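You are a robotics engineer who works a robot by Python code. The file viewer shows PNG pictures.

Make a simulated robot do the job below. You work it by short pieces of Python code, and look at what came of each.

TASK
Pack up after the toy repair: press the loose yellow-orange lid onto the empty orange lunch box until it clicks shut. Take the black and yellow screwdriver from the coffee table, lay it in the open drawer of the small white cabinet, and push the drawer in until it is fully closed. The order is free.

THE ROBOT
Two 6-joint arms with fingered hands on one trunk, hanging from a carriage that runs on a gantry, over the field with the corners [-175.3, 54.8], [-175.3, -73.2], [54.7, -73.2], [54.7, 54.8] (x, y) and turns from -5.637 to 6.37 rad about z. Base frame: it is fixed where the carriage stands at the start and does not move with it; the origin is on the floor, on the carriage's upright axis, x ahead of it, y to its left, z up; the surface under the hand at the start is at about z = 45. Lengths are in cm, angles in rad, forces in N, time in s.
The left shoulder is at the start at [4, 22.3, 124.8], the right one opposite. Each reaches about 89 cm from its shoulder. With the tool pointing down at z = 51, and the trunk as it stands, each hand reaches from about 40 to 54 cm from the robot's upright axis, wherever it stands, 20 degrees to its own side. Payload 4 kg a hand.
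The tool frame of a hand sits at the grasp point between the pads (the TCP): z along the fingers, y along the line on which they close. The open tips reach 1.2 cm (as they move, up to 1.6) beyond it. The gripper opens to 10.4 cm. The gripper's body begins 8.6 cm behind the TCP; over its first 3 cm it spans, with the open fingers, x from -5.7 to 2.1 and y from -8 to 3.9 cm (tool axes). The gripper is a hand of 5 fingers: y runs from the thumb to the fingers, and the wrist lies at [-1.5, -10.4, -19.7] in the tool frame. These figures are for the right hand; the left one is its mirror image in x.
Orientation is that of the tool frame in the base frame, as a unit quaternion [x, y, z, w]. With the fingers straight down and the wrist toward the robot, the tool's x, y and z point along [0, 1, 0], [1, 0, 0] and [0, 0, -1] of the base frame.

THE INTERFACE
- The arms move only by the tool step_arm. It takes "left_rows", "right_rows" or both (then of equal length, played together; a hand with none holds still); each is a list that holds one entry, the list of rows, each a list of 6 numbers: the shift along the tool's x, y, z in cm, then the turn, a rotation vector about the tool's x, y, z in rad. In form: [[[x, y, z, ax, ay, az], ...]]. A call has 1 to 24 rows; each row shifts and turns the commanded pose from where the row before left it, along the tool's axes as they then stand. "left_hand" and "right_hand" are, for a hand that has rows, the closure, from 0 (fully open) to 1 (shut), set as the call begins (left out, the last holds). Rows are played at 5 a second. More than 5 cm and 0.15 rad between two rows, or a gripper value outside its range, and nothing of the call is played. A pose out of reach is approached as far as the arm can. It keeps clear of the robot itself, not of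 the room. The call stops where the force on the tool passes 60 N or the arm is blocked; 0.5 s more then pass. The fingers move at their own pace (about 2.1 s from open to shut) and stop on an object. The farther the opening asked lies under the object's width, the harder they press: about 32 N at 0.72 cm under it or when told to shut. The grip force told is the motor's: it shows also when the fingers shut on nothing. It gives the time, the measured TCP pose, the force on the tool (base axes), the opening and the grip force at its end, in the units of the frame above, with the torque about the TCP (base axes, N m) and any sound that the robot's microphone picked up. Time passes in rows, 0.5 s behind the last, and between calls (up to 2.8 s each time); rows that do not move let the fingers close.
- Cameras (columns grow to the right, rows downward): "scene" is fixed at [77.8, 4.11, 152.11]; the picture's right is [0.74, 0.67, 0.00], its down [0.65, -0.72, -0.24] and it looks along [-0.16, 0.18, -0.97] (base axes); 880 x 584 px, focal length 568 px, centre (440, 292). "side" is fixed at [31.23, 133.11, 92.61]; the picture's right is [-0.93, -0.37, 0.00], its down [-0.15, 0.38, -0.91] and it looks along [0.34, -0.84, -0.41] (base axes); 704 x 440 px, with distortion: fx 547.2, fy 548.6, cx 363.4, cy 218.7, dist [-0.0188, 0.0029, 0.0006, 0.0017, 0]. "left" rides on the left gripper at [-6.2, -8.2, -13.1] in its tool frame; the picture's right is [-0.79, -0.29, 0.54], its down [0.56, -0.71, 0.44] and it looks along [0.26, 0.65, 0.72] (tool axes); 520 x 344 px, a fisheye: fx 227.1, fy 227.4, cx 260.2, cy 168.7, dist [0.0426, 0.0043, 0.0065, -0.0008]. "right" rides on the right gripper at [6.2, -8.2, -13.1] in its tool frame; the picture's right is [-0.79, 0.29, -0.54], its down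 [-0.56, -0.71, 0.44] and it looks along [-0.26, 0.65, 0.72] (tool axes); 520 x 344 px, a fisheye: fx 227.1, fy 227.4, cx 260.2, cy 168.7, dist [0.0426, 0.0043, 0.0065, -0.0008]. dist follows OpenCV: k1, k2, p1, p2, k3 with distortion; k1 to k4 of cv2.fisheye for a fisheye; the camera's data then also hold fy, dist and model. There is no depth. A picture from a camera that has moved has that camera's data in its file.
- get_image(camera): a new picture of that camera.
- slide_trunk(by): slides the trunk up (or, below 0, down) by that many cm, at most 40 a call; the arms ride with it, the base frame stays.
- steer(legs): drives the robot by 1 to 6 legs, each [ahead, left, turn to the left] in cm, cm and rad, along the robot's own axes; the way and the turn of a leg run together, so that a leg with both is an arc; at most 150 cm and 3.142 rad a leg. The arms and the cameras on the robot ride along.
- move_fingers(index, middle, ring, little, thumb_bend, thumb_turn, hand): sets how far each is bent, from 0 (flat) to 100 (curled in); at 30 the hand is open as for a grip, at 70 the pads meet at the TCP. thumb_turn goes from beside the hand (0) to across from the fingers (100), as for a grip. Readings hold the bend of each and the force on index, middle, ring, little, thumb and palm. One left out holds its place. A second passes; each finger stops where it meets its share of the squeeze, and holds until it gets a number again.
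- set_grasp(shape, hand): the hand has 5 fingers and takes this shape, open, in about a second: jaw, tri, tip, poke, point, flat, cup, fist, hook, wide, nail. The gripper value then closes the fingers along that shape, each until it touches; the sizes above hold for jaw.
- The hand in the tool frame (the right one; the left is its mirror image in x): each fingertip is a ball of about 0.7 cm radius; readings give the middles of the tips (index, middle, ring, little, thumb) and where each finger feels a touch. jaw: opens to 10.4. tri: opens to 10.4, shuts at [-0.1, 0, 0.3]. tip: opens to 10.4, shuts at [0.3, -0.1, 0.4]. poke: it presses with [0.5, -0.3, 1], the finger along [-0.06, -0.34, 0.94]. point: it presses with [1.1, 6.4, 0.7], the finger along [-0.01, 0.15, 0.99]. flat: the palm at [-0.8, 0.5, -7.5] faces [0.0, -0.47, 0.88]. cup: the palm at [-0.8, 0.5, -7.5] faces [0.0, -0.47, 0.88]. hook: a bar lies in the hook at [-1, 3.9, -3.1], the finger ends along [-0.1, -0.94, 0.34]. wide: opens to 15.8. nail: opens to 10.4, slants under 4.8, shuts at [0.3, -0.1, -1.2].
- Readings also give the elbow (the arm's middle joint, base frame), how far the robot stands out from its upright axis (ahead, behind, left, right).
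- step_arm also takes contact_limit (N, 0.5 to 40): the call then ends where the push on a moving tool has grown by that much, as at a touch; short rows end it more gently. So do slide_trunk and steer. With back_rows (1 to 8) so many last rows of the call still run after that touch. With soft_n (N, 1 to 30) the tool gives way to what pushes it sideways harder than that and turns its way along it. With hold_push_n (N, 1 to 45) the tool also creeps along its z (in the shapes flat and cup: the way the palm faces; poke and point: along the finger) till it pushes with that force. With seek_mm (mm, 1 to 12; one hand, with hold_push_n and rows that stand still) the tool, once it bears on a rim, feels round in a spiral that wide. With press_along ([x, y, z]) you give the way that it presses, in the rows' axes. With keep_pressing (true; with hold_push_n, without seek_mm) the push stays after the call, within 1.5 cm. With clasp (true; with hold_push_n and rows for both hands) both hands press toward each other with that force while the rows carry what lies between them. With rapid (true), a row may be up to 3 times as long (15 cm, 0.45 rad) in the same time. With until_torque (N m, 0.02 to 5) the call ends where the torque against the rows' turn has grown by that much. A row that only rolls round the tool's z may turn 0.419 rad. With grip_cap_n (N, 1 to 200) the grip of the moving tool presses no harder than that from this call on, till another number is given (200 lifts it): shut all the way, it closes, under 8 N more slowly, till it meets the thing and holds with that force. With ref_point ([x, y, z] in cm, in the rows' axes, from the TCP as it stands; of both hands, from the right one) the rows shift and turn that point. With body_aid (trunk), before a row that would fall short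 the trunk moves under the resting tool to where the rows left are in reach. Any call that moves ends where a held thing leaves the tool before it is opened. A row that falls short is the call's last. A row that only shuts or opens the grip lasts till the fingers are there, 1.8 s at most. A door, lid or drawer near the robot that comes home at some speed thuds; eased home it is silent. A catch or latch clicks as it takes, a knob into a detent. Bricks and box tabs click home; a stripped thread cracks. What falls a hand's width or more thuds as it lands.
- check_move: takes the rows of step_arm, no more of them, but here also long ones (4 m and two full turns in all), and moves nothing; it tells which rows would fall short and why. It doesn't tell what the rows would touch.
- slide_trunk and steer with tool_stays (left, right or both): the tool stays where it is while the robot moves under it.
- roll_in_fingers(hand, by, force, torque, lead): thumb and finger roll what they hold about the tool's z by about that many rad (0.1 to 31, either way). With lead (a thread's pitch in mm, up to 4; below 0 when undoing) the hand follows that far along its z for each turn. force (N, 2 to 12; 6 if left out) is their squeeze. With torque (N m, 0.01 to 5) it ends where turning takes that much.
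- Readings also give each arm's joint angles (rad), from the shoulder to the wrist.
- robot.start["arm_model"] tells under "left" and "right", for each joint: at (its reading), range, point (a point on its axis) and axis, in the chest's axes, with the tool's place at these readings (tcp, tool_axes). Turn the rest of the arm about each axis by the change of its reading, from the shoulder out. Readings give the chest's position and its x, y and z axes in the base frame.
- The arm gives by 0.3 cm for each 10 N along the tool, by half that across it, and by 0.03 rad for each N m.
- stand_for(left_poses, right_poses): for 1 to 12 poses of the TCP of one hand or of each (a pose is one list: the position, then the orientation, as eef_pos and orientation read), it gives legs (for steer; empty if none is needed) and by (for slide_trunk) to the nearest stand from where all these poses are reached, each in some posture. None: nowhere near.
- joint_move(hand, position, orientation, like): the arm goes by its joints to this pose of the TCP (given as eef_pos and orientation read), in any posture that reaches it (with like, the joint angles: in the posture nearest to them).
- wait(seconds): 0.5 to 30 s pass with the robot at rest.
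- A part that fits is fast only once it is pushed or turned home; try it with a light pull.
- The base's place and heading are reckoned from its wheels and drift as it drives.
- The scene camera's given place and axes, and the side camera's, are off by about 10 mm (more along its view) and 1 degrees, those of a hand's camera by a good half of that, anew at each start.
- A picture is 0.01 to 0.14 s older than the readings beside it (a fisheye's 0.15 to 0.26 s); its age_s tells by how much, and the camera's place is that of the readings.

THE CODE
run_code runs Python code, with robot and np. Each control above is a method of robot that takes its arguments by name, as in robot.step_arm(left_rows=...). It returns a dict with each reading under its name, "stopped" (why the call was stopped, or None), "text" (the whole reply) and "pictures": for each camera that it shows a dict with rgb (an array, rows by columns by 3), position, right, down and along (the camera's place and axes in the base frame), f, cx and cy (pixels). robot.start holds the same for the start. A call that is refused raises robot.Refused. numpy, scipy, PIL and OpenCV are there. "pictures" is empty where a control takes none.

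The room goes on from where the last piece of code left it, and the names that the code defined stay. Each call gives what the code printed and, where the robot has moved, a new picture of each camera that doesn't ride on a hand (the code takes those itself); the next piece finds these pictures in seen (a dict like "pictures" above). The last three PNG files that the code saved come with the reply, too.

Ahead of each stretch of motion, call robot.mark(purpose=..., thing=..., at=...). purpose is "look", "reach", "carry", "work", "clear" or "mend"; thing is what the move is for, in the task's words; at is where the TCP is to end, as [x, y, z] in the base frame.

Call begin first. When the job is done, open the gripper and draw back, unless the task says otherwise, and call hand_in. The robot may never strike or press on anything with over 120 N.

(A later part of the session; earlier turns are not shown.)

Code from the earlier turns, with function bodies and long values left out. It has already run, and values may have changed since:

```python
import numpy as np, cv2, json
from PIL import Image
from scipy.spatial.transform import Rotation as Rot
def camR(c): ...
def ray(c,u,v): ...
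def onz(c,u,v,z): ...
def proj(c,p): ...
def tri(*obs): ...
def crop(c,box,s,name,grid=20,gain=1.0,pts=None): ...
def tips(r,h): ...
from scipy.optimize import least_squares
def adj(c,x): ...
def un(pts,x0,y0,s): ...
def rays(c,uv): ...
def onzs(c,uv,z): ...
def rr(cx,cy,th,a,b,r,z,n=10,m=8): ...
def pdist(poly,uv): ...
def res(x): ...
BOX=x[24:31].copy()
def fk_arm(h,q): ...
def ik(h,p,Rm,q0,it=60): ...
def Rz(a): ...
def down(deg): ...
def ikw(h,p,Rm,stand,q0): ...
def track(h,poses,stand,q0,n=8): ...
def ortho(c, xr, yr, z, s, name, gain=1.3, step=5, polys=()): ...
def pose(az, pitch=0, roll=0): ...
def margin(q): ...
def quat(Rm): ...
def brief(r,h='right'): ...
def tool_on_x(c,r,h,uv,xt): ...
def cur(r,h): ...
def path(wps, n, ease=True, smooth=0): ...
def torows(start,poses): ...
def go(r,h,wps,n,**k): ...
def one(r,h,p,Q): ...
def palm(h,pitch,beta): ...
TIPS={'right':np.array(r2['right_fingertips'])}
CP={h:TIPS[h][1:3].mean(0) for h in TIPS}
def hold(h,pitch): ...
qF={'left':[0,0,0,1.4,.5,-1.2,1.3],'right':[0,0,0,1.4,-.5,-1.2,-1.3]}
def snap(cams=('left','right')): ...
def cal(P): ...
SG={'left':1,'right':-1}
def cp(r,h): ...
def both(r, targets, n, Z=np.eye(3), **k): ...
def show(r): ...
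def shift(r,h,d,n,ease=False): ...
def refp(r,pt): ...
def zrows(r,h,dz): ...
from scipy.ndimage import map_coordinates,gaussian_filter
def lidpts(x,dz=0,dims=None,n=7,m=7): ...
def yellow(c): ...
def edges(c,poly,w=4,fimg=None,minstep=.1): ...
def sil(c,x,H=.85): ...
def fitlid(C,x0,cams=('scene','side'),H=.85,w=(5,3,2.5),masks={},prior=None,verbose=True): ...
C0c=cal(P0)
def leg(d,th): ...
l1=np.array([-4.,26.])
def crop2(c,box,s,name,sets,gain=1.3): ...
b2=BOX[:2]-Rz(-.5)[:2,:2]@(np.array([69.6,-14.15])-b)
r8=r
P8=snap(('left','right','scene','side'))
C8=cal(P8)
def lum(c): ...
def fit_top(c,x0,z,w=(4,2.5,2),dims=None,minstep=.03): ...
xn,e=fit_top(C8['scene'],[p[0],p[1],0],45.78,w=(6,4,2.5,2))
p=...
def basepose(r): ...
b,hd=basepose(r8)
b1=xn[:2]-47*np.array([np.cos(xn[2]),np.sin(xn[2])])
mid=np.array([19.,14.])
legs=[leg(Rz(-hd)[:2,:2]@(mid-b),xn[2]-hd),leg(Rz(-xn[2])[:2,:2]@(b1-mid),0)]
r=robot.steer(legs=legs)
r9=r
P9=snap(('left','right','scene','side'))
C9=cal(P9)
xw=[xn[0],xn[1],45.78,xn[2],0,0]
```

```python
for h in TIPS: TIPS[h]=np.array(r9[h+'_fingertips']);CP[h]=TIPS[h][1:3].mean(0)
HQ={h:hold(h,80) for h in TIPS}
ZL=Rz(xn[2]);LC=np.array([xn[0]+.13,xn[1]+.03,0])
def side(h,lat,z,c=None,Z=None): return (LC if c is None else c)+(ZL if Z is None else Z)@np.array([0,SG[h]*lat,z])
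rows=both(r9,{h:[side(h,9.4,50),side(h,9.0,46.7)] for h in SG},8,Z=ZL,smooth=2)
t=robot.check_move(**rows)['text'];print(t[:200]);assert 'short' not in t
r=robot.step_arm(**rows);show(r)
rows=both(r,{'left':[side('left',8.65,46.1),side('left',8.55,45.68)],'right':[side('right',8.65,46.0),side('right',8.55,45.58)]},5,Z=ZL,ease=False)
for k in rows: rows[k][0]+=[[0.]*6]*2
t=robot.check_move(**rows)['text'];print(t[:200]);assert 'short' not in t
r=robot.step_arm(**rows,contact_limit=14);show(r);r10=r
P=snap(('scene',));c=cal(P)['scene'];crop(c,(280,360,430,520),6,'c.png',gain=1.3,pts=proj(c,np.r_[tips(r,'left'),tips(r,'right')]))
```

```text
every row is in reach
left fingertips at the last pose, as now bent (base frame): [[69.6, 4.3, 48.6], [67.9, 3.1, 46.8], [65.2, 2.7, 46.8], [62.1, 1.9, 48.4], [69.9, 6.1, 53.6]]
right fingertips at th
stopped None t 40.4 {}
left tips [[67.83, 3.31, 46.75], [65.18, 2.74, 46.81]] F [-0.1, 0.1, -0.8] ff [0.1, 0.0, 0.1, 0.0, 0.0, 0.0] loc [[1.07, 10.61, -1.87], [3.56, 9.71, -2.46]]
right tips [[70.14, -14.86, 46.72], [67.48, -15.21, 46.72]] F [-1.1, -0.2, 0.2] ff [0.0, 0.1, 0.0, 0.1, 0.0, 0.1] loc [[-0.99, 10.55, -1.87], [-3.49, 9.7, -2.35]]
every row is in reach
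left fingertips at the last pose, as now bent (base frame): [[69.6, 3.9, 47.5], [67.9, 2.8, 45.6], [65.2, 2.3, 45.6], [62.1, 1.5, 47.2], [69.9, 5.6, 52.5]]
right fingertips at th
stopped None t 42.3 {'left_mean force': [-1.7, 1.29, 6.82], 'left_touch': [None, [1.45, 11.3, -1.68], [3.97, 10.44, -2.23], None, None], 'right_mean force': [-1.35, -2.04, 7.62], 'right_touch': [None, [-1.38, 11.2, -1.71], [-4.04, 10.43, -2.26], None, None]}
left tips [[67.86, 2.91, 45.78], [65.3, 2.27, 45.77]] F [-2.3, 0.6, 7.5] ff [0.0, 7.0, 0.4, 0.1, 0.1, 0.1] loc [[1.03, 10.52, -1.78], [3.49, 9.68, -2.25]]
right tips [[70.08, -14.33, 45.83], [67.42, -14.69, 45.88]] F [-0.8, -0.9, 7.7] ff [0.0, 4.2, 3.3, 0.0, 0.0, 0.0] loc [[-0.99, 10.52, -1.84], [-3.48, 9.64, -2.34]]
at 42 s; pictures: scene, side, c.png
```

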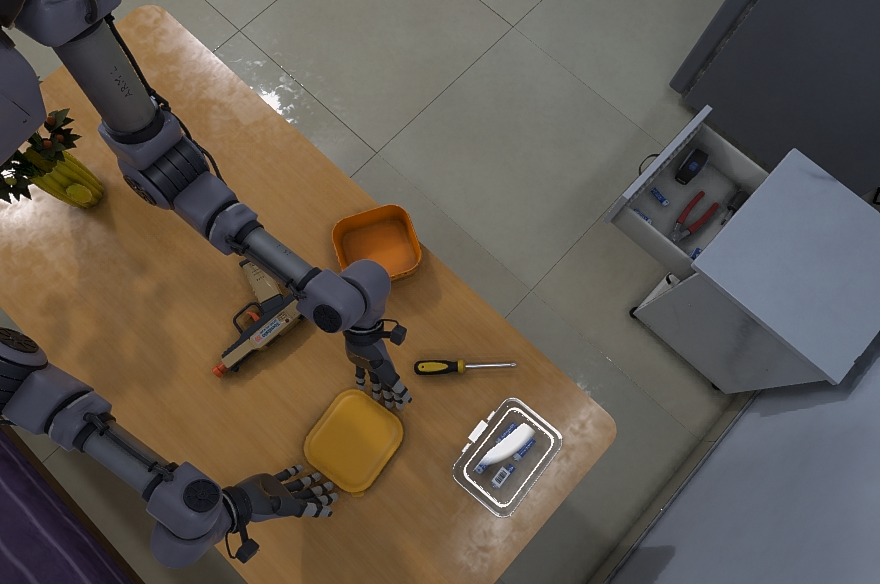

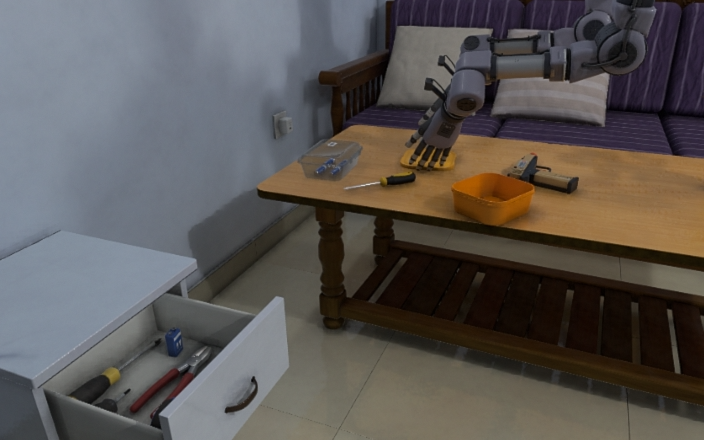

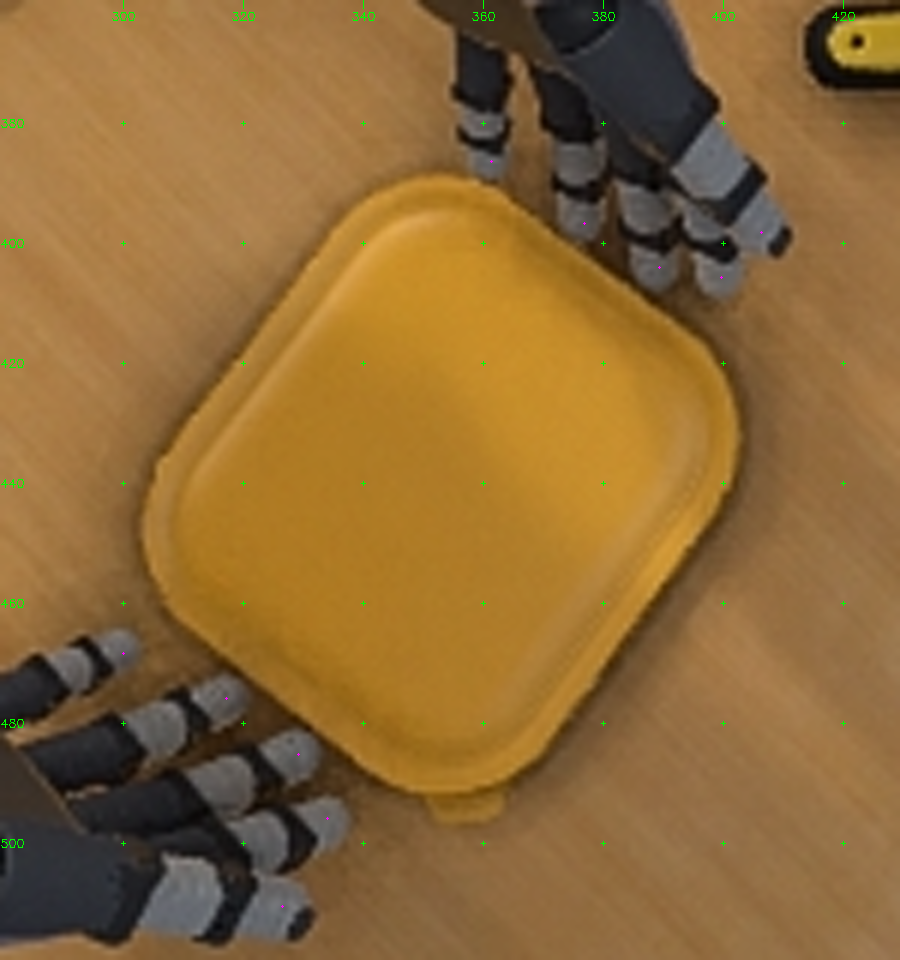

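```python
prof=[0.04,0.04]+[0]*9
r=robot.step_arm(left_rows=zrows(r10,'left',prof),right_rows=zrows(r10,'right',prof),clasp=True,hold_push_n=10,ref_point=refp(r10,LC+[0,0,45.6]));show(r);r11=r
def touches(r):
    for h in('left','right'):
        p,Q=cur(r,h);T=r.get(h+'_touch')
        if T is None: print(h,'no touch');continue
        for i,t in enumerate(T):
            if t is not None:
                v=Q@(np.array(t)-r[h+'_fingertips'][i]);print(h,i,'offset',np.round(v,2),'down angle',round(np.degrees(np.arctan2(-v[2],np.hypot(v[0],v[1]))),0))
    print('gap',np.round(np.linalg.norm(tips(r,'left')[1:3]-tips(r,'right')[1:3],axis=1),2))
touches(r)
P11=snap(('left','right','scene','side'));C11=cal(P11);c=C11['scene'];crop(c,(280,360,430,520),6,'c.png',gain=1.3,pts=proj(c,np.r_[tips(r,'left'),tips(r,'right')]))
```

```text
stopped None t 45.0 {'left_mean force': [-1.76, 4.72, 8.19], 'left_touch': [None, [1.46, 11.51, -2.26], [3.79, 10.31, -2.49], None, None], 'right_mean force': [-1.42, -6.1, 9.71], 'right_touch': [None, [-1.31, 11.31, -2.02], [-3.73, 9.98, -2.25], None, None]}
left tips [[67.93, 2.62, 45.84], [65.33, 1.99, 45.76]] F [-3.1, 6.8, 11.7] ff [0.1, 8.7, 10.3, 0.0, 0.1, 0.1] loc [[1.01, 10.84, -2.4], [3.53, 10.05, -2.87]]
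right tips [[70.29, -14.0, 45.89], [67.7, -14.17, 45.89]] F [-1.5, -7.9, 7.5] ff [0.0, 9.5, 5.7, 0.0, 0.0, 0.1] loc [[-1.06, 10.85, -2.29], [-3.49, 9.98, -2.6]]
left 1 offset [-0.17 -0.05 -0.8 ] down angle 77.0
left 2 offset [-0.01 -0.34 -0.41] down angle 50.0
right 1 offset [-0.06  0.16 -0.56] down angle 73.0
right 2 offset [-0.21  0.34 -0.16] down angle 22.0
gap [16.78 16.33]
at 45 s; pictures: scene, side, c.png
```

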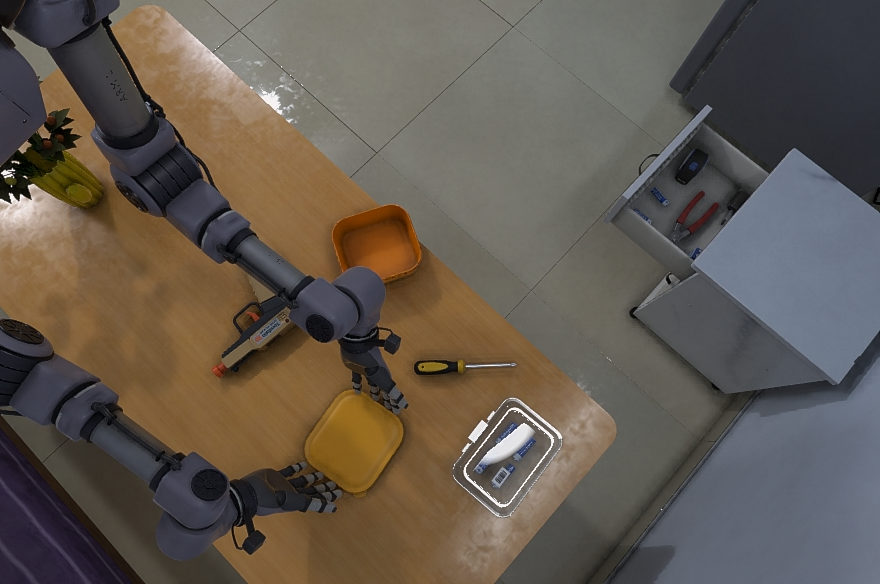

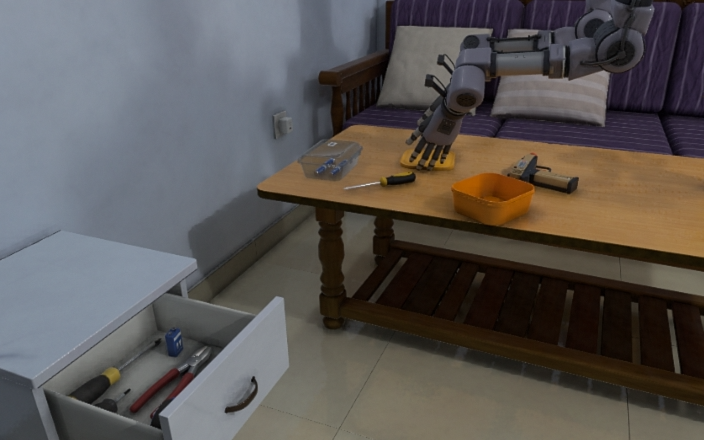

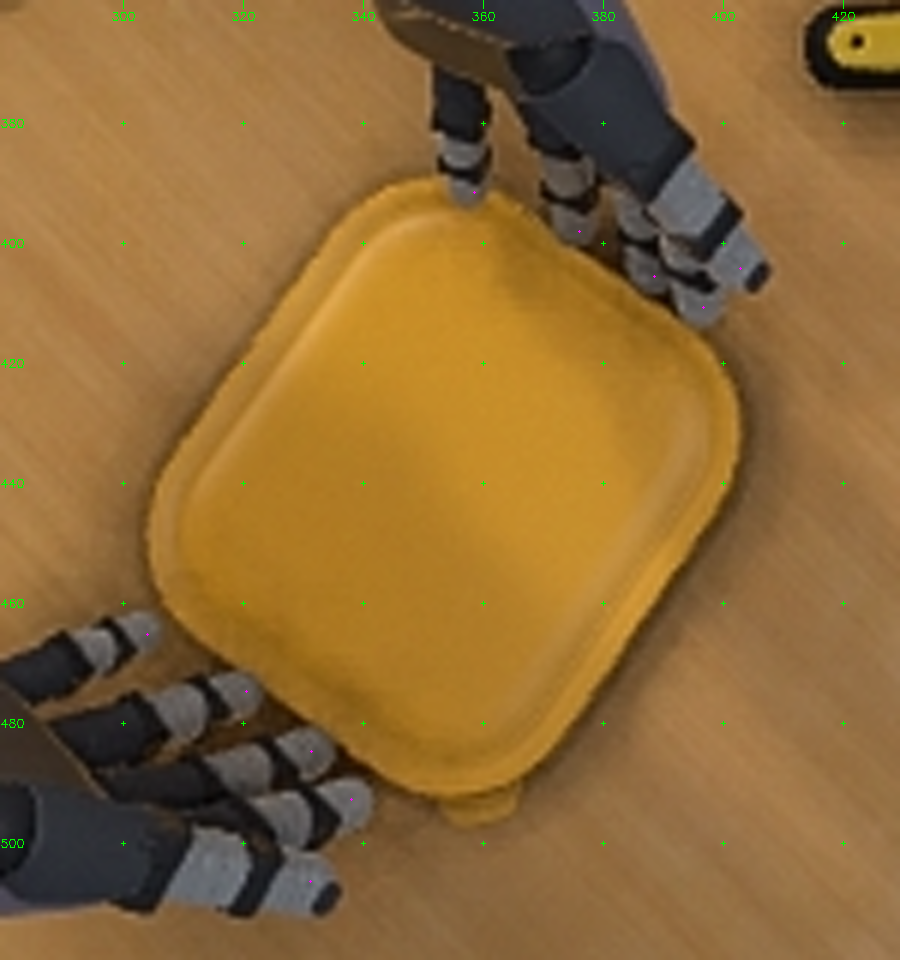

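```python
def rigid(r,h,steps,pivot):
    # steps: list of (translation, world rotvec) totals about pivot
    p,Q=cur(r,h);out=[]
    for d,w in steps:
        M=Rot.from_rotvec(w).as_matrix();out.append((pivot+np.array(d)+M@(p-pivot),M@Q))
    return torows((p,Q),out)
ax=ZL[:,0]
zs=np.cumsum([.1,.12,.14,.16,.2,.24,.28,.3,.3,.3,.25,.2,.1,0,0,0]);an=np.radians(26)*np.cumsum([0,.02,.05,.08,.11,.12,.12,.12,.12,.1,.08,.05,.03,0,0,0])
rows={h+'_rows':rigid(r11,h,[([0,0,z+(.08 if h=='left' else 0)],-SG[h]*a*ax) for z,a in zip(zs,an)],cp(r11,h)) for h in SG}
t=robot.check_move(**rows)['text'];print(t);assert 'short' not in t
r=robot.step_arm(**rows,clasp=True,hold_push_n=9);show(r);touches(r);r12=r
P12=snap(('left','right','scene','side'));C12=cal(P12)
crop(C12['side'],(385,105,485,180),9,'c.png',gain=1.3,pts=proj(C12['side'],np.r_[tips(r,'left'),tips(r,'right')]))
crop(C12['left'],(150,40,370,260),4,'a.png',gain=1.3,pts=proj(C12['left'],np.r_[tips(r,'right')]))
crop(C12['right'],(150,40,370,260),4,'b.png',gain=1.3,pts=proj(C12['right'],np.r_[tips(r,'left')]))
```

```text
every row is in reach
left fingertips at the last pose, as now bent (base frame): [[69.6, 3.3, 50.0], [67.9, 1.8, 48.2], [65.2, 1.4, 48.4], [62.1, 1.0, 50.4], [69.6, 7.0, 53.7]]
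right fingertips at the last pose, as now bent (base frame): [[72.1, -14.0, 49.9], [70.1, -13.2, 48.2], [67.4, -13.5, 48.2], [64.4, -14.8, 49.5], [73.4, -17.5, 53.6]]
stopped None t 48.8 {'left_mean force': [-2.48, 16.88, 0.43], 'left_touch': [None, [1.22, 10.5, -1.23], [3.58, 9.64, -1.75], None, None], 'right_mean force': [2.72, -16.77, -0.28], 'right_touch': [None, [-1.05, 10.49, -1.19], [-3.6, 9.62, -1.71], None, None]}
left tips [[67.67, 2.44, 48.39], [64.99, 1.91, 48.6]] F [-2.2, 15.0, 0.1] ff [0.0, 2.6, 12.5, 0.0, 0.0, 0.0] loc [[1.0, 10.55, -1.65], [3.5, 9.56, -2.2]]
right tips [[70.23, -14.02, 48.25], [67.55, -14.37, 48.27]] F [3.4, -15.5, -0.8] ff [0.0, 3.0, 12.1, 0.0, 0.0, 0.1] loc [[-0.98, 10.36, -1.65], [-3.5, 9.49, -2.13]]
left 1 offset [-0.04 -0.47  0.08] down angle -10.0
left 2 offset [ 0.13 -0.44 -0.  ] down angle 0.0
right 1 offset [-0.    0.48 -0.04] down angle 5.0
right 2 offset [-0.04  0.45 -0.06] down angle 8.0
gap [16.66 16.49]
at 49 s; pictures: scene, side, c.png, a.png, b.png
```

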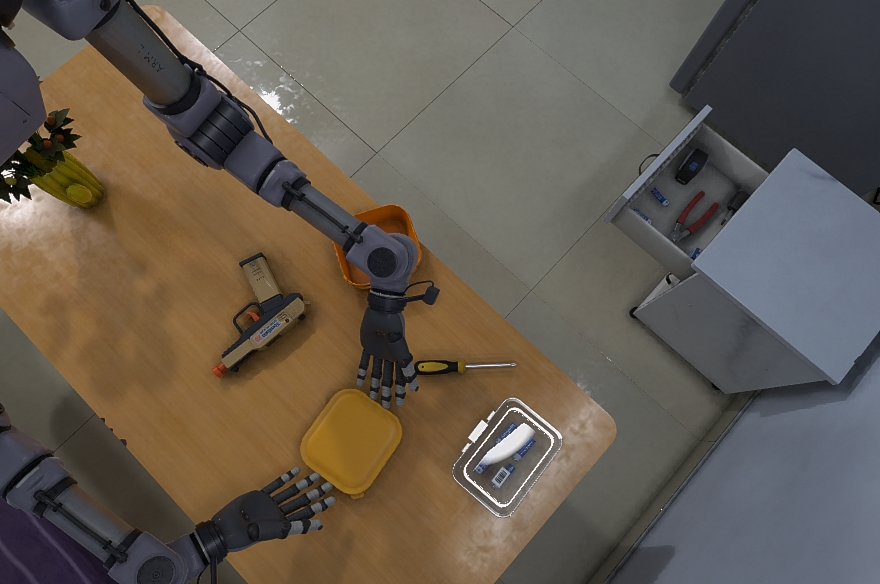

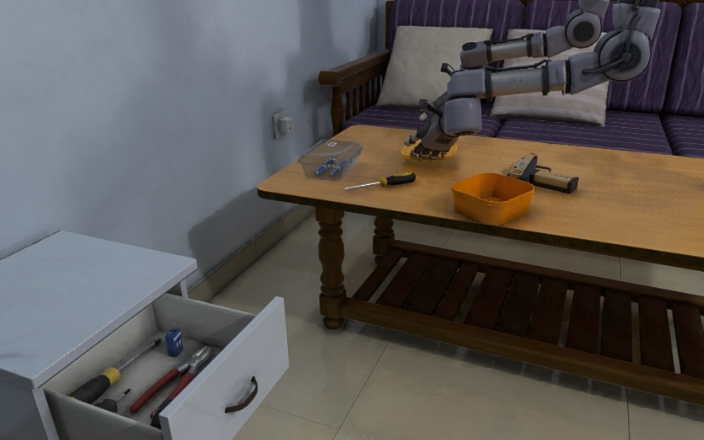

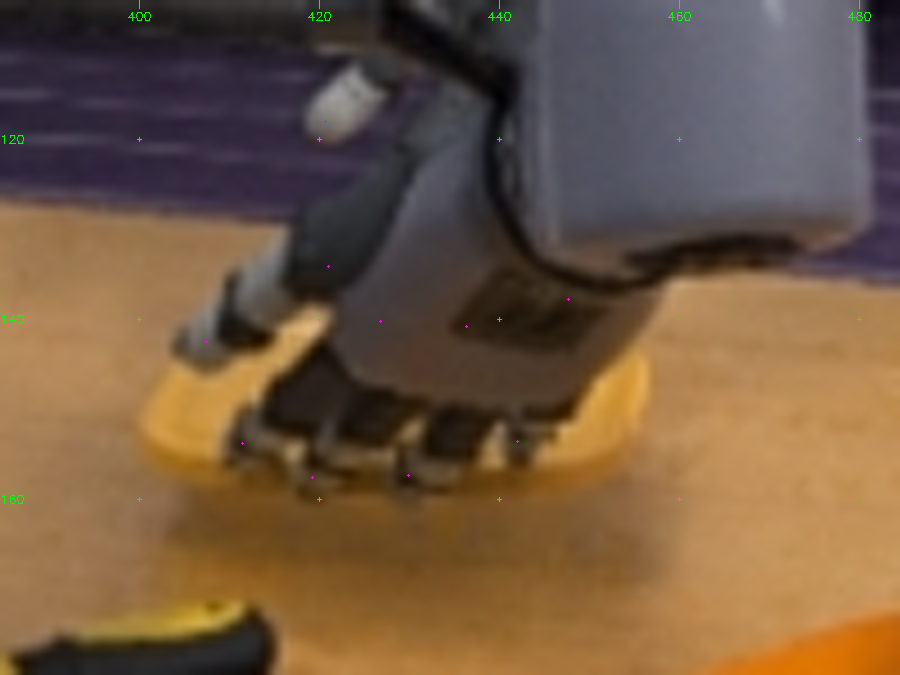

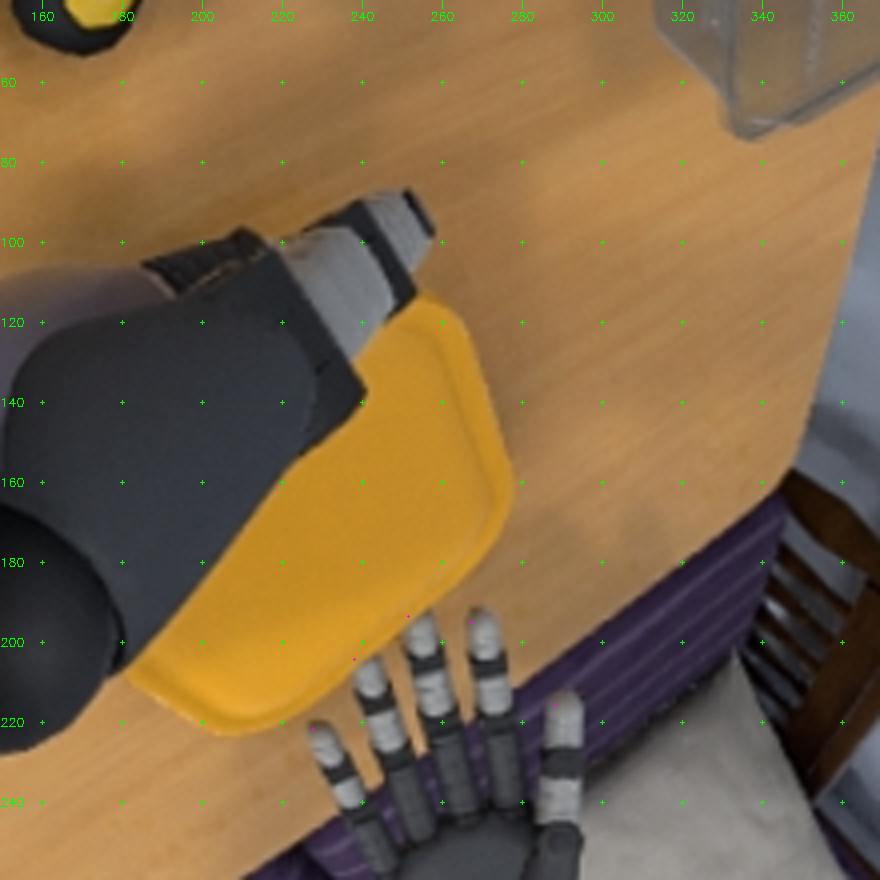

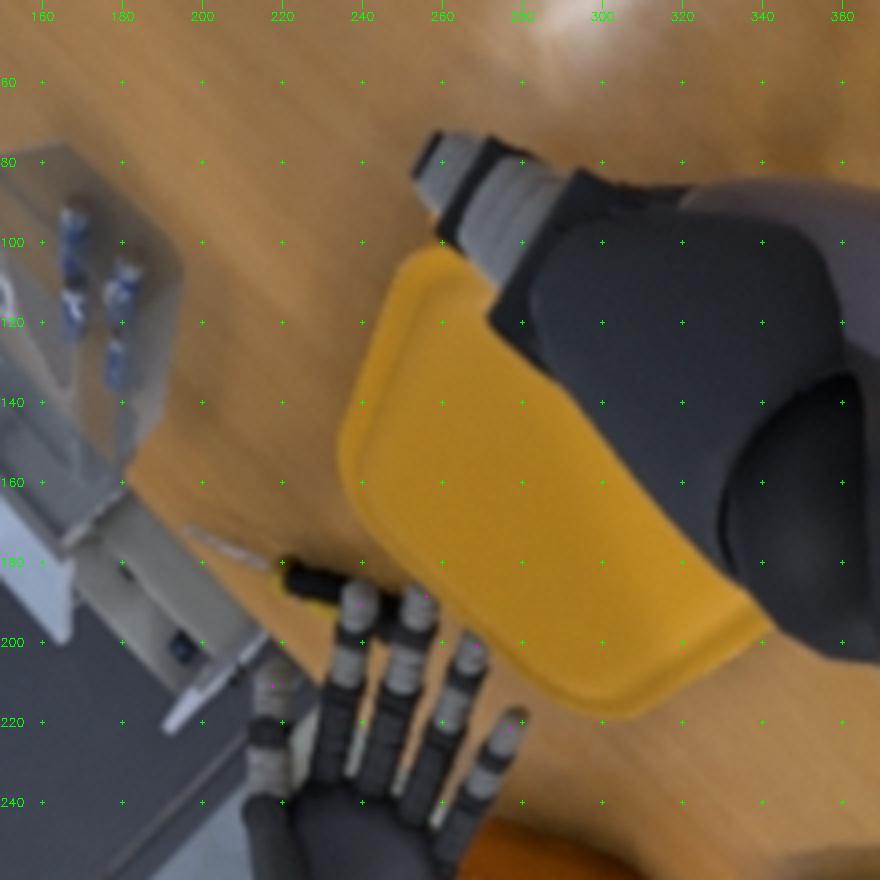

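```python
def resamp(s,n):
    cl=np.r_[s,s[:1]];d=np.r_[0,np.cumsum(np.linalg.norm(np.diff(cl,axis=0),axis=1))];t=np.linspace(0,d[-1],n,endpoint=False)
    return np.c_[np.interp(t,d,cl[:,0]),np.interp(t,d,cl[:,1])]
def wood_ok(c,e,cen,k=4):
    # keep edge points whose inside is lid-coloured and whose outside is not a finger
    n=e-cen;n/=np.linalg.norm(n,axis=1)[:,None];y=yellow(c)
    ins=map_coordinates(y,(e-k*n).T[::-1],order=1);out=map_coordinates(y,(e+k*n).T[::-1],order=1)
    return (ins>.5)&(out>.15)
def fit4(C,x0,cams=('scene','left','right'),off=None,w=(4,3,2.5),verbose=True,fixed=None):
    x=np.array(x0,float);off=off or {}
    CC={k:(dict(C[k],position=C[k]['position']+off[k]) if k in off else C[k]) for k in cams}
    for ww in w:
        E={}
        for k in cams:
            c=CC[k];pl=resamp(proj(c,lidpts(x)),110)
            e,_=edges(c,pl,ww,fimg=lum(c),minstep=.025) if k=='scene' else edges(c,pl,ww,fimg=gaussian_filter((c['rgb'][...,0]*.4+c['rgb'][...,1]*.6-1.0*c['rgb'][...,2])/255,.5),minstep=.04)
            E[k]=e[wood_ok(c,e,pl.mean(0))]
        def f(y): 
            r=[(pdist(proj(CC[k],lidpts(y)),E[k]))/(.3 if k=='scene' else .5) for k in cams]
            if fixed is not None: r.append((y-fixed[0])/fixed[1])
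            return np.concatenate(r)
        s=least_squares(f,x,loss='cauchy',x_scale=[1,1,1,.1,.1,.1]);x=s.x
    if verbose: print('lid',np.round(x[:3],2),'yaw,pitch,roll',np.round(np.degrees(x[3:]),2),{k:(len(E[k]),round(float(np.median(np.abs(pdist(proj(CC[k],lidpts(x)),E[k])))),2)) for k in cams})
    return x,E
for cams in(('scene','left','right'),('left','right'),('scene',),('left',),('right',)):
    print(cams);xa,_=fit4(C11,[67.7,-5.9,45.8,xn[2],0,0],cams);xb,E=fit4(C12,[67.7,-5.9,48.6,xn[2],0,0],cams,w=(6,4,3,2.5))
xb,E=fit4(C12,[67.7,-5.9,48.6,xn[2],0,0],w=(6,4,3,2.5))
crop2(C12['scene'],(290,378,412,505),7,'a.png',[E['scene'],proj(C12['scene'],lidpts(xb))])
crop2(C12['left'],(170,100,300,235),7,'b.png',[E['left'],proj(C12['left'],lidpts(xb))])
crop2(C12['side'],(392,130,466,168),13,'c.png',[proj(C12['side'],lidpts(xb)),proj(C12['side'],lidpts(xb,-.85))])
```

```text
('scene', 'left', 'right')
lid [67.7  -5.95 45.82] yaw,pitch,roll [ 9.2  -0.48  1.07] {'scene': (88, 0.32), 'left': (56, 0.55), 'right': (57, 0.41)}
lid [67.62 -5.96 48.65] yaw,pitch,roll [ 9.02  1.27 -1.52] {'scene': (93, 0.29), 'left': (41, 0.29), 'right': (59, 0.32)}
('left', 'right')
lid [67.7  -5.37 45.83] yaw,pitch,roll [ 9.55 -0.34 -3.05] {'left': (59, 0.28), 'right': (57, 0.27)}
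lid [67.75 -6.41 48.65] yaw,pitch,roll [9.33 1.71 0.21] {'left': (46, 0.17), 'right': (60, 0.23)}
('scene',)
lid [67.73 -5.89 46.72] yaw,pitch,roll [8.8  1.11 3.75] {'scene': (86, 0.12)}
lid [67.67 -5.94 49.72] yaw,pitch,roll [8.58 3.37 5.45] {'scene': (90, 0.16)}
('left',)
lid [67.8  -5.67 46.04] yaw,pitch,roll [ 9.51 -0.31  1.07] {'left': (63, 0.12)}
lid [67.84 -5.98 48.94] yaw,pitch,roll [8.65 1.69 0.72] {'left': (56, 0.12)}
('right',)
lid [67.73 -5.96 46.02] yaw,pitch,roll [ 9.66 -0.1  -0.54] {'right': (56, 0.12)}
lid [67.73 -6.3  48.54] yaw,pitch,roll [9.39 1.95 0.83] {'right': (60, 0.11)}
lid [67.62 -5.96 48.65] yaw,pitch,roll [ 9.02  1.27 -1.52] {'scene': (93, 0.29), 'left': (41, 0.29), 'right': (59, 0.32)}
at 49 s; pictures: a.png, b.png, c.png
```

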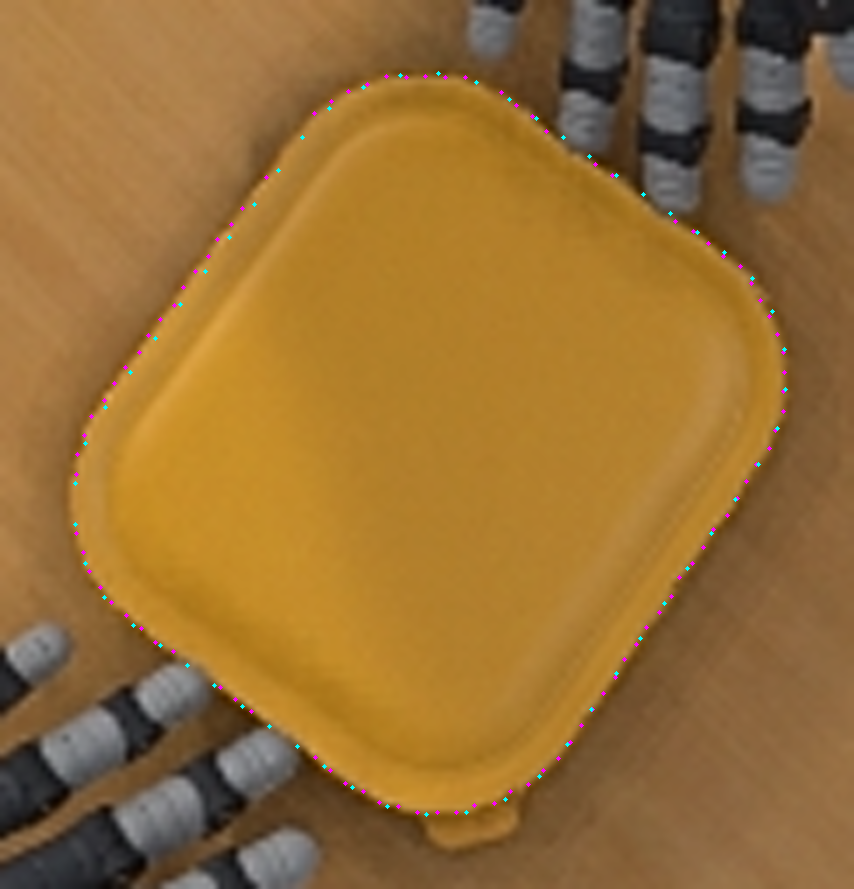

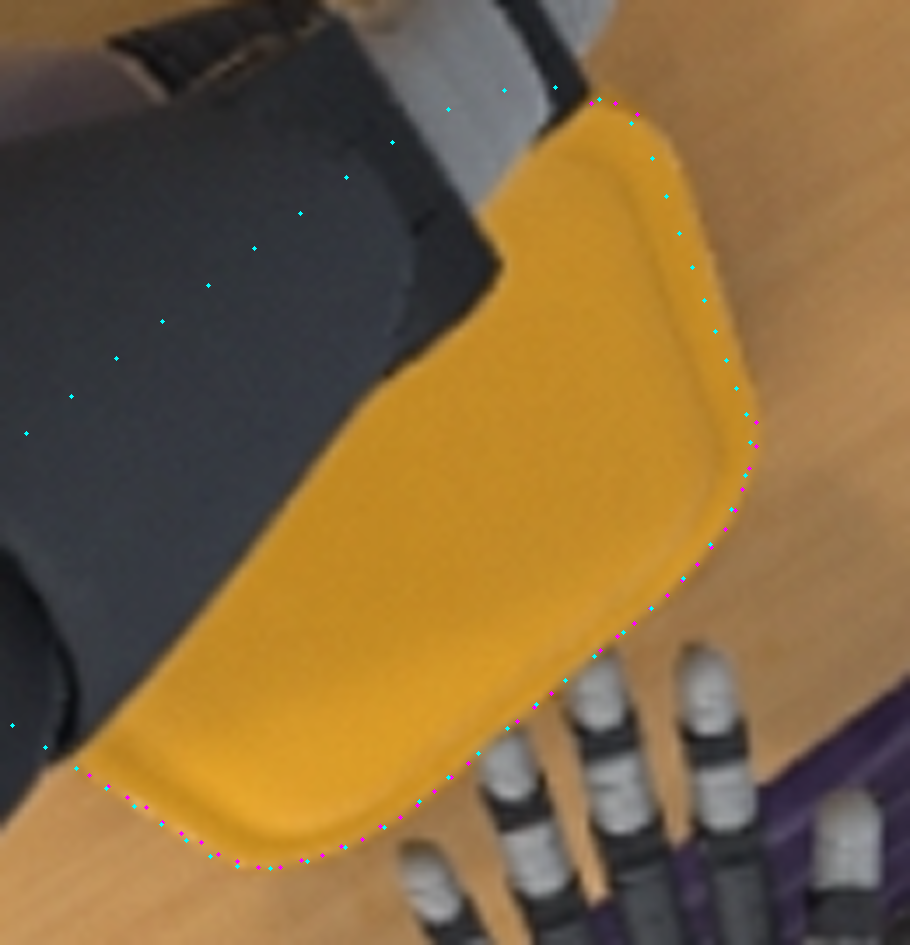

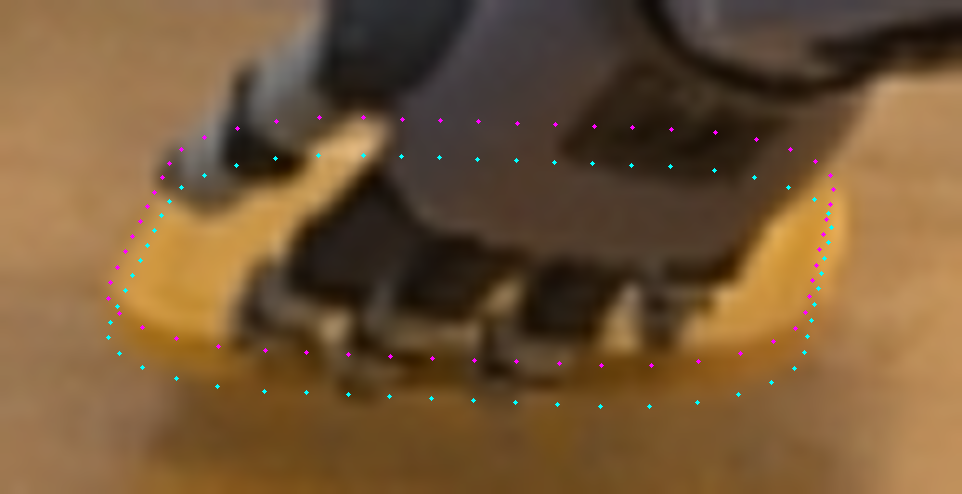

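```python
robot.mark(purpose='carry',thing='yellow-orange lid',at=[42,15,61])
r=robot.slide_trunk(by=5.3,contact_limit=25);show(r);touches(r)
ok=min(r['left_finger forces'][1]+r['left_finger forces'][2],r['right_finger forces'][1]+r['right_finger forces'][2])>5
if ok:
    b,hd=basepose(r)
    r=robot.steer(legs=[leg(Rz(-hd)[:2,:2]@(np.array([18.,10.])-b),0)],contact_limit=25);show(r);touches(r)
r13=r;print(basepose(r))
P13=snap(('left','right','scene','side'));C13=cal(P13)
crop(C13['left'],(150,40,370,260),4,'a.png',gain=1.3,pts=proj(C13['left'],np.r_[tips(r,'right')]))
crop(C13['right'],(150,40,370,260),4,'b.png',gain=1.3,pts=proj(C13['right'],np.r_[tips(r,'left')]))
```

```text
stopped None t 53.1 {'left_touch': [None, [1.23, 10.72, -1.37], [3.57, 9.81, -2.06], None, None], 'right_touch': [None, [-1.08, 10.68, -1.39], [-3.51, 9.79, -1.99], None, None]}
left tips [[67.74, 2.57, 53.53], [65.1, 2.0, 53.73]] F [-1.6, 12.3, 0.7] ff [0.0, 1.8, 11.3, 0.0, 0.0, 0.0] loc [[1.02, 10.64, -1.94], [3.51, 9.68, -2.43]]
right tips [[70.33, -13.99, 53.42], [67.7, -14.36, 53.51]] F [3.0, -13.0, -1.0] ff [0.0, 2.6, 10.5, 0.1, 0.0, 0.1] loc [[-1.05, 10.57, -1.88], [-3.49, 9.64, -2.37]]
left 1 offset [ 0.07 -0.61 -0.  ] down angle 0.0
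left 2 offset [ 0.14 -0.37 -0.06] down angle 8.0
right 1 offset [ 0.03  0.5  -0.  ] down angle 0.0
right 2 offset [ 0.05  0.4  -0.06] down angle 9.0
gap [16.76 16.57]
stopped None t 58.9 {'left_touch': [None, [1.14, 10.6, -1.4], [3.66, 9.78, -2.03], None, None], 'right_touch': [None, [-1.16, 10.64, -1.42], [-3.57, 9.9, -2.16], None, None]}
left tips [[64.95, 24.49, 53.62], [62.3, 23.92, 53.83]] F [-2.4, 12.8, -0.3] ff [0.0, 1.2, 11.5, 0.0, 0.1, 0.0] loc [[1.02, 10.64, -1.94], [3.51, 9.68, -2.43]]
right tips [[67.48, 8.0, 53.32], [64.85, 7.6, 53.5]] F [1.5, -11.8, -0.6] ff [0.0, 2.7, 10.0, 0.1, 0.0, 0.1] loc [[-1.01, 10.75, -2.04], [-3.42, 9.74, -2.54]]
left 1 offset [ 0.1  -0.53  0.13] down angle -13.0
left 2 offset [ 0.06 -0.43 -0.04] down angle 6.0
right 1 offset [-0.14  0.6   0.2 ] down angle -18.0
right 2 offset [-0.08  0.42 -0.11] down angle 14.0
gap [16.68 16.52]
(array([18.  ,  9.96]), np.float64(0.12785291501051055))
at 59 s; pictures: scene, side, a.png, b.png
```

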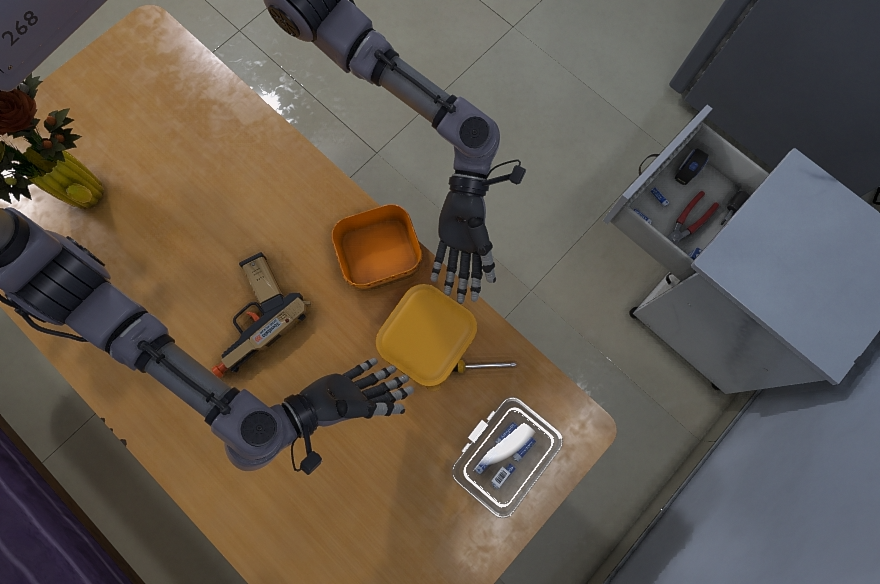

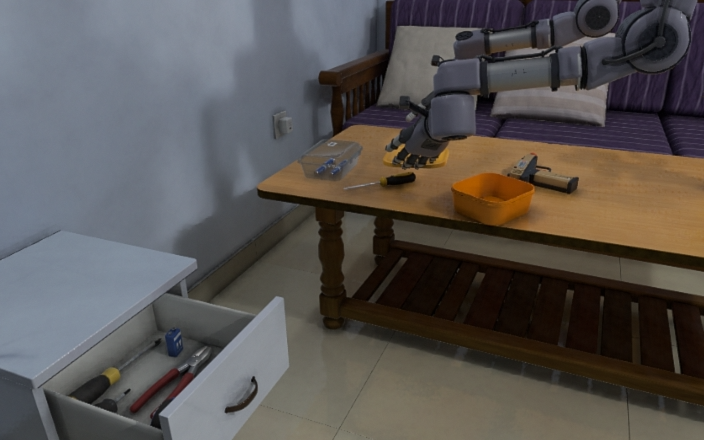

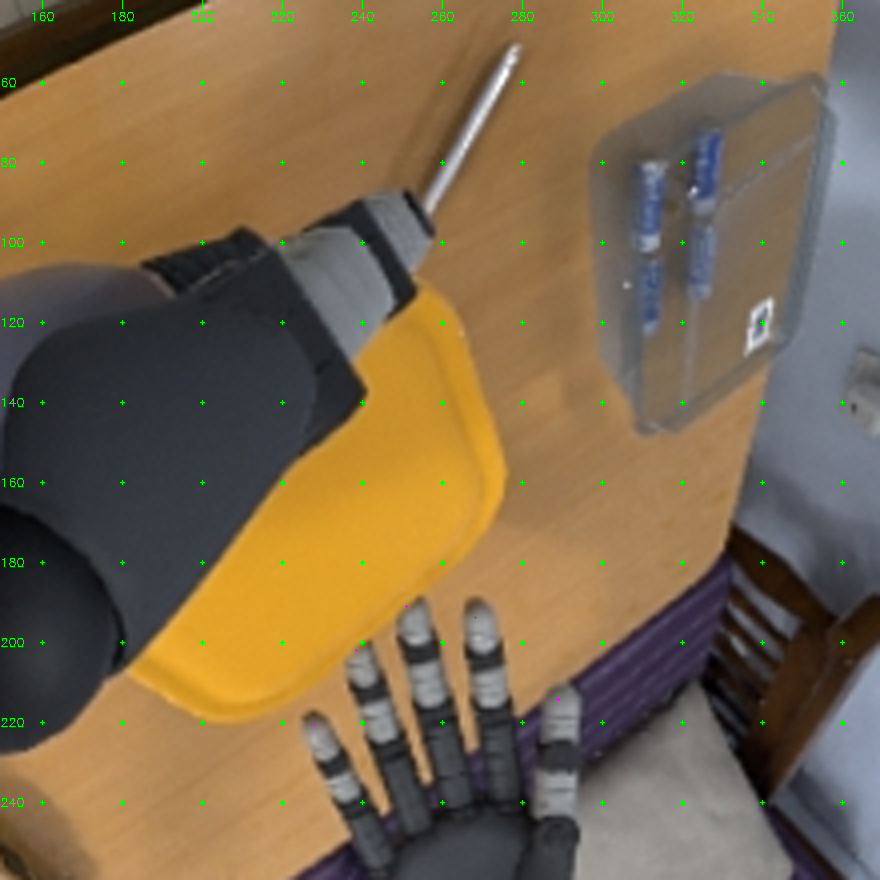

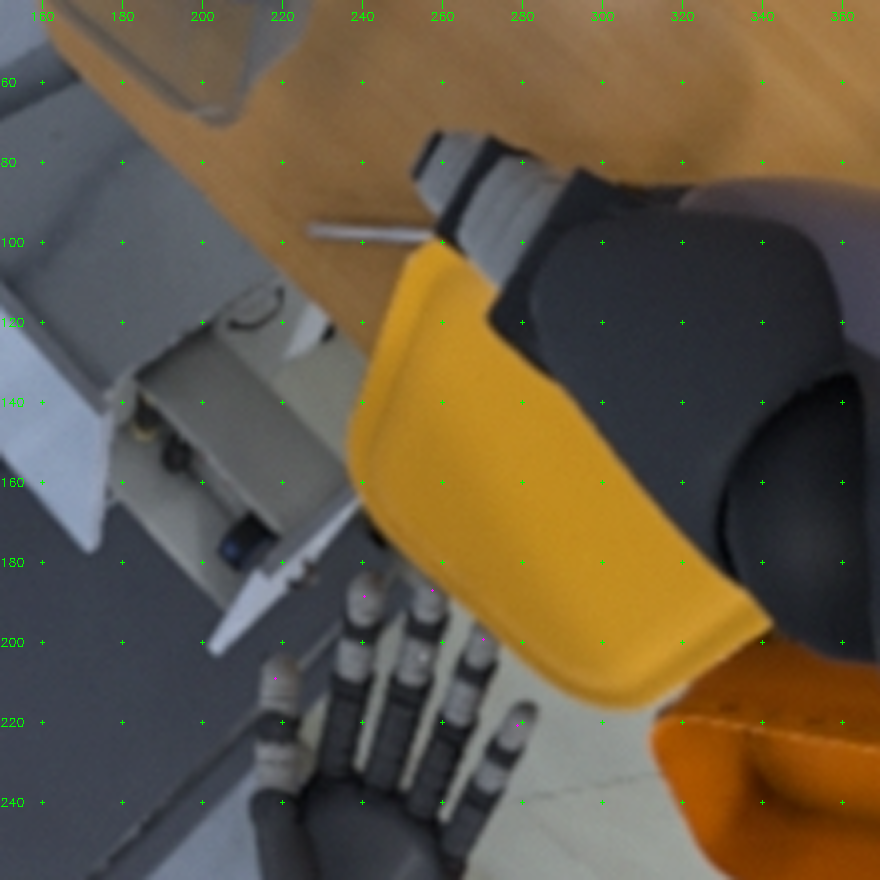

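```python
def mid(r): return (cp(r,'left')+cp(r,'right'))/2
for rr_,CC in((r12,C12),(r13,C13)):
    m=mid(rr_);print('tips mid',m)
    for cams in(('left',),('right',),('scene',)):
        xb,E=fit4(CC,[m[0],m[1],m[2]+.35,.155,.03,0],cams,w=(6,4,3,2.5));print('    rel',np.round(xb[:3]-m,2))
m=mid(r13);xs,e=fit_top(C13['scene'],[m[0],m[1],.155],m[2]+.35,w=(6,4,2.5,2))
b,hd=basepose(r13);dth=BOX[2]-xs[2];b2=BOX[:2]-Rz(dth)[:2,:2]@(xs[:2]-b);l2=leg(Rz(-hd)[:2,:2]@(b2-b),dth);print(b2,l2)
```

```text
tips mid [67.611 -6.009 48.377]
lid [67.84 -5.97 48.95] yaw,pitch,roll [8.72 1.74 0.75] {'left': (58, 0.14)}
    rel [0.23 0.03 0.57]
lid [67.72 -6.3  48.55] yaw,pitch,roll [9.42 1.95 0.8 ] {'right': (60, 0.11)}
    rel [ 0.11 -0.3   0.17]
lid [67.67 -5.94 49.7 ] yaw,pitch,roll [8.52 3.23 5.23] {'scene': (91, 0.17)}
    rel [0.06 0.07 1.32]
tips mid [64.895 16.    53.567]
lid [64.94 15.97 53.89] yaw,pitch,roll [9.14 1.82 1.74] {'left': (55, 0.1)}
    rel [ 0.04 -0.03  0.32]
lid [64.92 15.39 53.61] yaw,pitch,roll [ 8.65 -0.15  0.85] {'right': (21, 0.14)}
    rel [ 0.02 -0.61  0.04]
lid [64.88 15.96 54.46] yaw,pitch,roll [ 9.27  4.16 -3.98] {'scene': (78, 0.14)}
    rel [-0.02 -0.04  0.89]
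[64.75 15.99] yaw 9.43 size px 0.12 56 0.4
[ 4.863 45.455] [-20.121181607172016, 32.840716840285175, -0.6461674848667438]
at 59 s; pictures: none, as the robot has not moved
```

```python
def zz(P,k,box,s=9): x0,y0,x1,y1=box;return cv2.resize(np.clip(P[k]['rgb'][y0:y1,x0:x1]*1.3,0,255).astype(np.uint8),None,fx=s,fy=s,interpolation=cv2.INTER_CUBIC)
Image.fromarray(np.hstack([zz(P12,'left',(220,175,285,230)),zz(P13,'left',(219,172,284,227))])).save('a.png')
Image.fromarray(np.hstack([zz(P12,'right',(228,170,293,225)),zz(P13,'right',(230,168,295,223))])).save('b.png')
Image.fromarray(np.hstack([zz(P12,'side',(392,130,466,168),8),zz(P13,'side',(378,137,456,175),8)])).save('c.png')
```

```text
at 59 s; pictures: a.png, b.png, c.png
```

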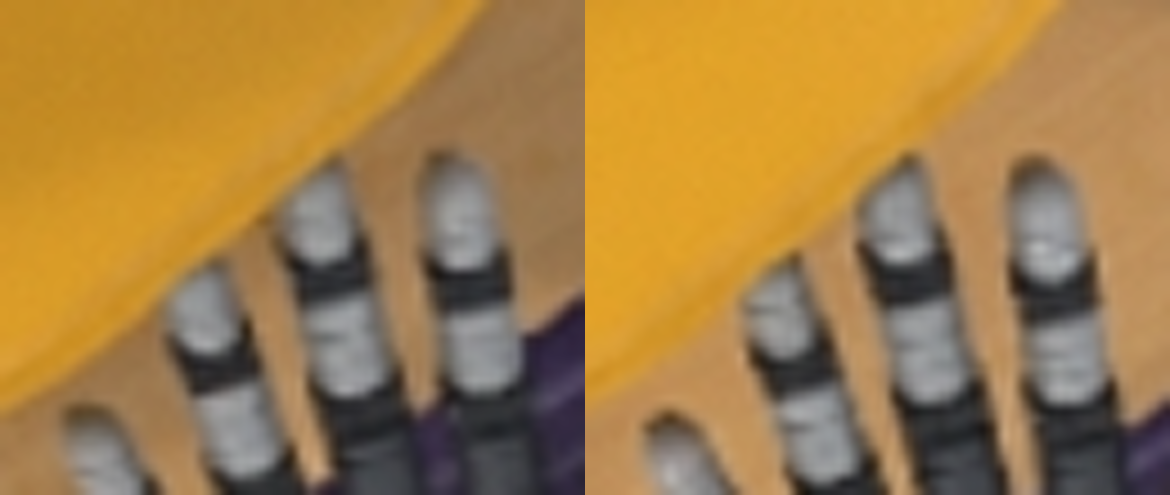

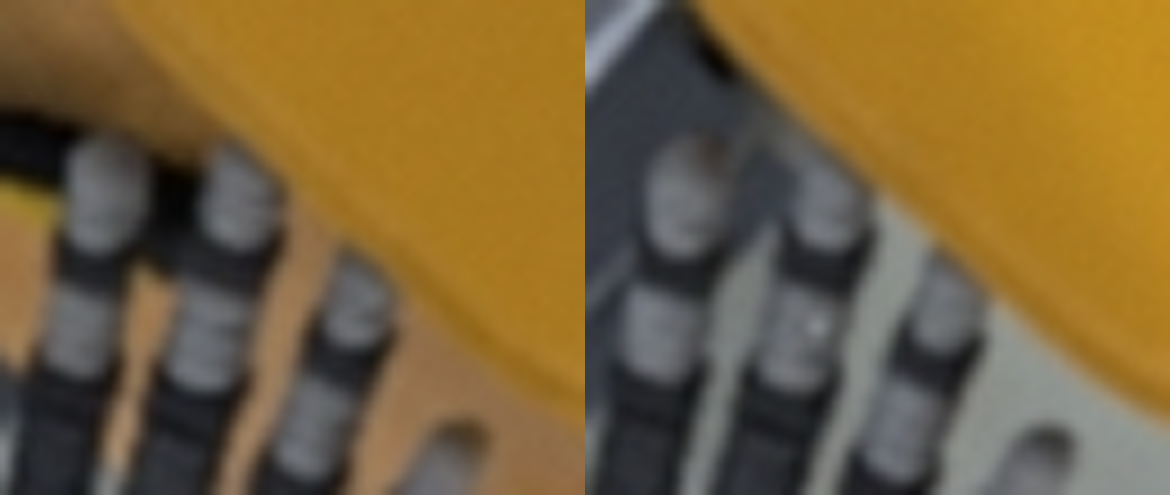

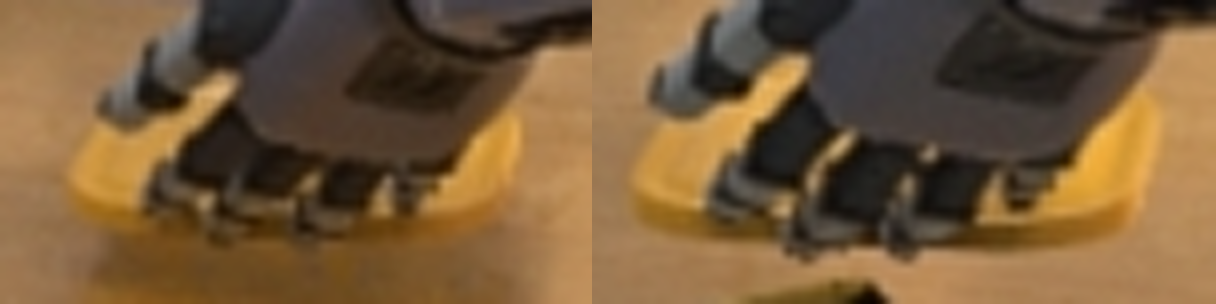

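```python
r=robot.steer(legs=[l2],contact_limit=25);show(r);touches(r);r14=r;print(basepose(r),mid(r))
P14=snap(('left','right','scene','side'));C14=cal(P14)
crop(C14['scene'],(305,180,445,305),7,'a.png',grid=10,gain=1.3,pts=proj(C14['scene'],np.r_[tips(r,'left'),tips(r,'right')]))
crop(C14['side'],(435,135,555,235),8,'b.png',grid=10,gain=1.3,pts=proj(C14['side'],np.r_[tips(r,'left'),tips(r,'right'),rr(*BOX)]))
Image.fromarray(np.hstack([zz(P14,'left',(160,70,330,250),4),zz(P14,'right',(190,70,360,250),4)])).save('c.png')
```

```text
stopped None t 67.7 {'left_touch': [None, [1.14, 10.69, -1.39], [3.64, 9.97, -2.09], None, None], 'right_touch': [None, [-1.22, 10.8, -1.43], [-3.59, 9.73, -2.05], None, None]}
left tips [[51.11, 28.67, 53.51], [48.71, 29.67, 53.56]] F [5.8, 11.1, -0.2] ff [0.0, 1.0, 11.6, 0.0, 0.0, 0.0] loc [[0.96, 10.55, -1.95], [3.41, 9.79, -2.36]]
right tips [[43.18, 14.13, 53.41], [40.86, 15.55, 53.51]] F [-4.4, -11.0, -0.3] ff [0.0, 2.6, 10.2, 0.0, 0.0, 0.0] loc [[-0.98, 10.61, -1.92], [-3.51, 9.67, -2.31]]
left 1 offset [-0.27 -0.54 -0.05] down angle 5.0
left 2 offset [-0.25 -0.26 -0.17] down angle 25.0
right 1 offset [ 0.21  0.52 -0.13] down angle 13.0
right 2 offset [ 0.13  0.25 -0.02] down angle 4.0
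gap [16.56 16.16]
(array([ 4.88, 45.29]), np.float64(-0.5164422113301813)) [45.966 22.004 53.497]
at 68 s; pictures: scene, side, a.png, b.png, c.png
```

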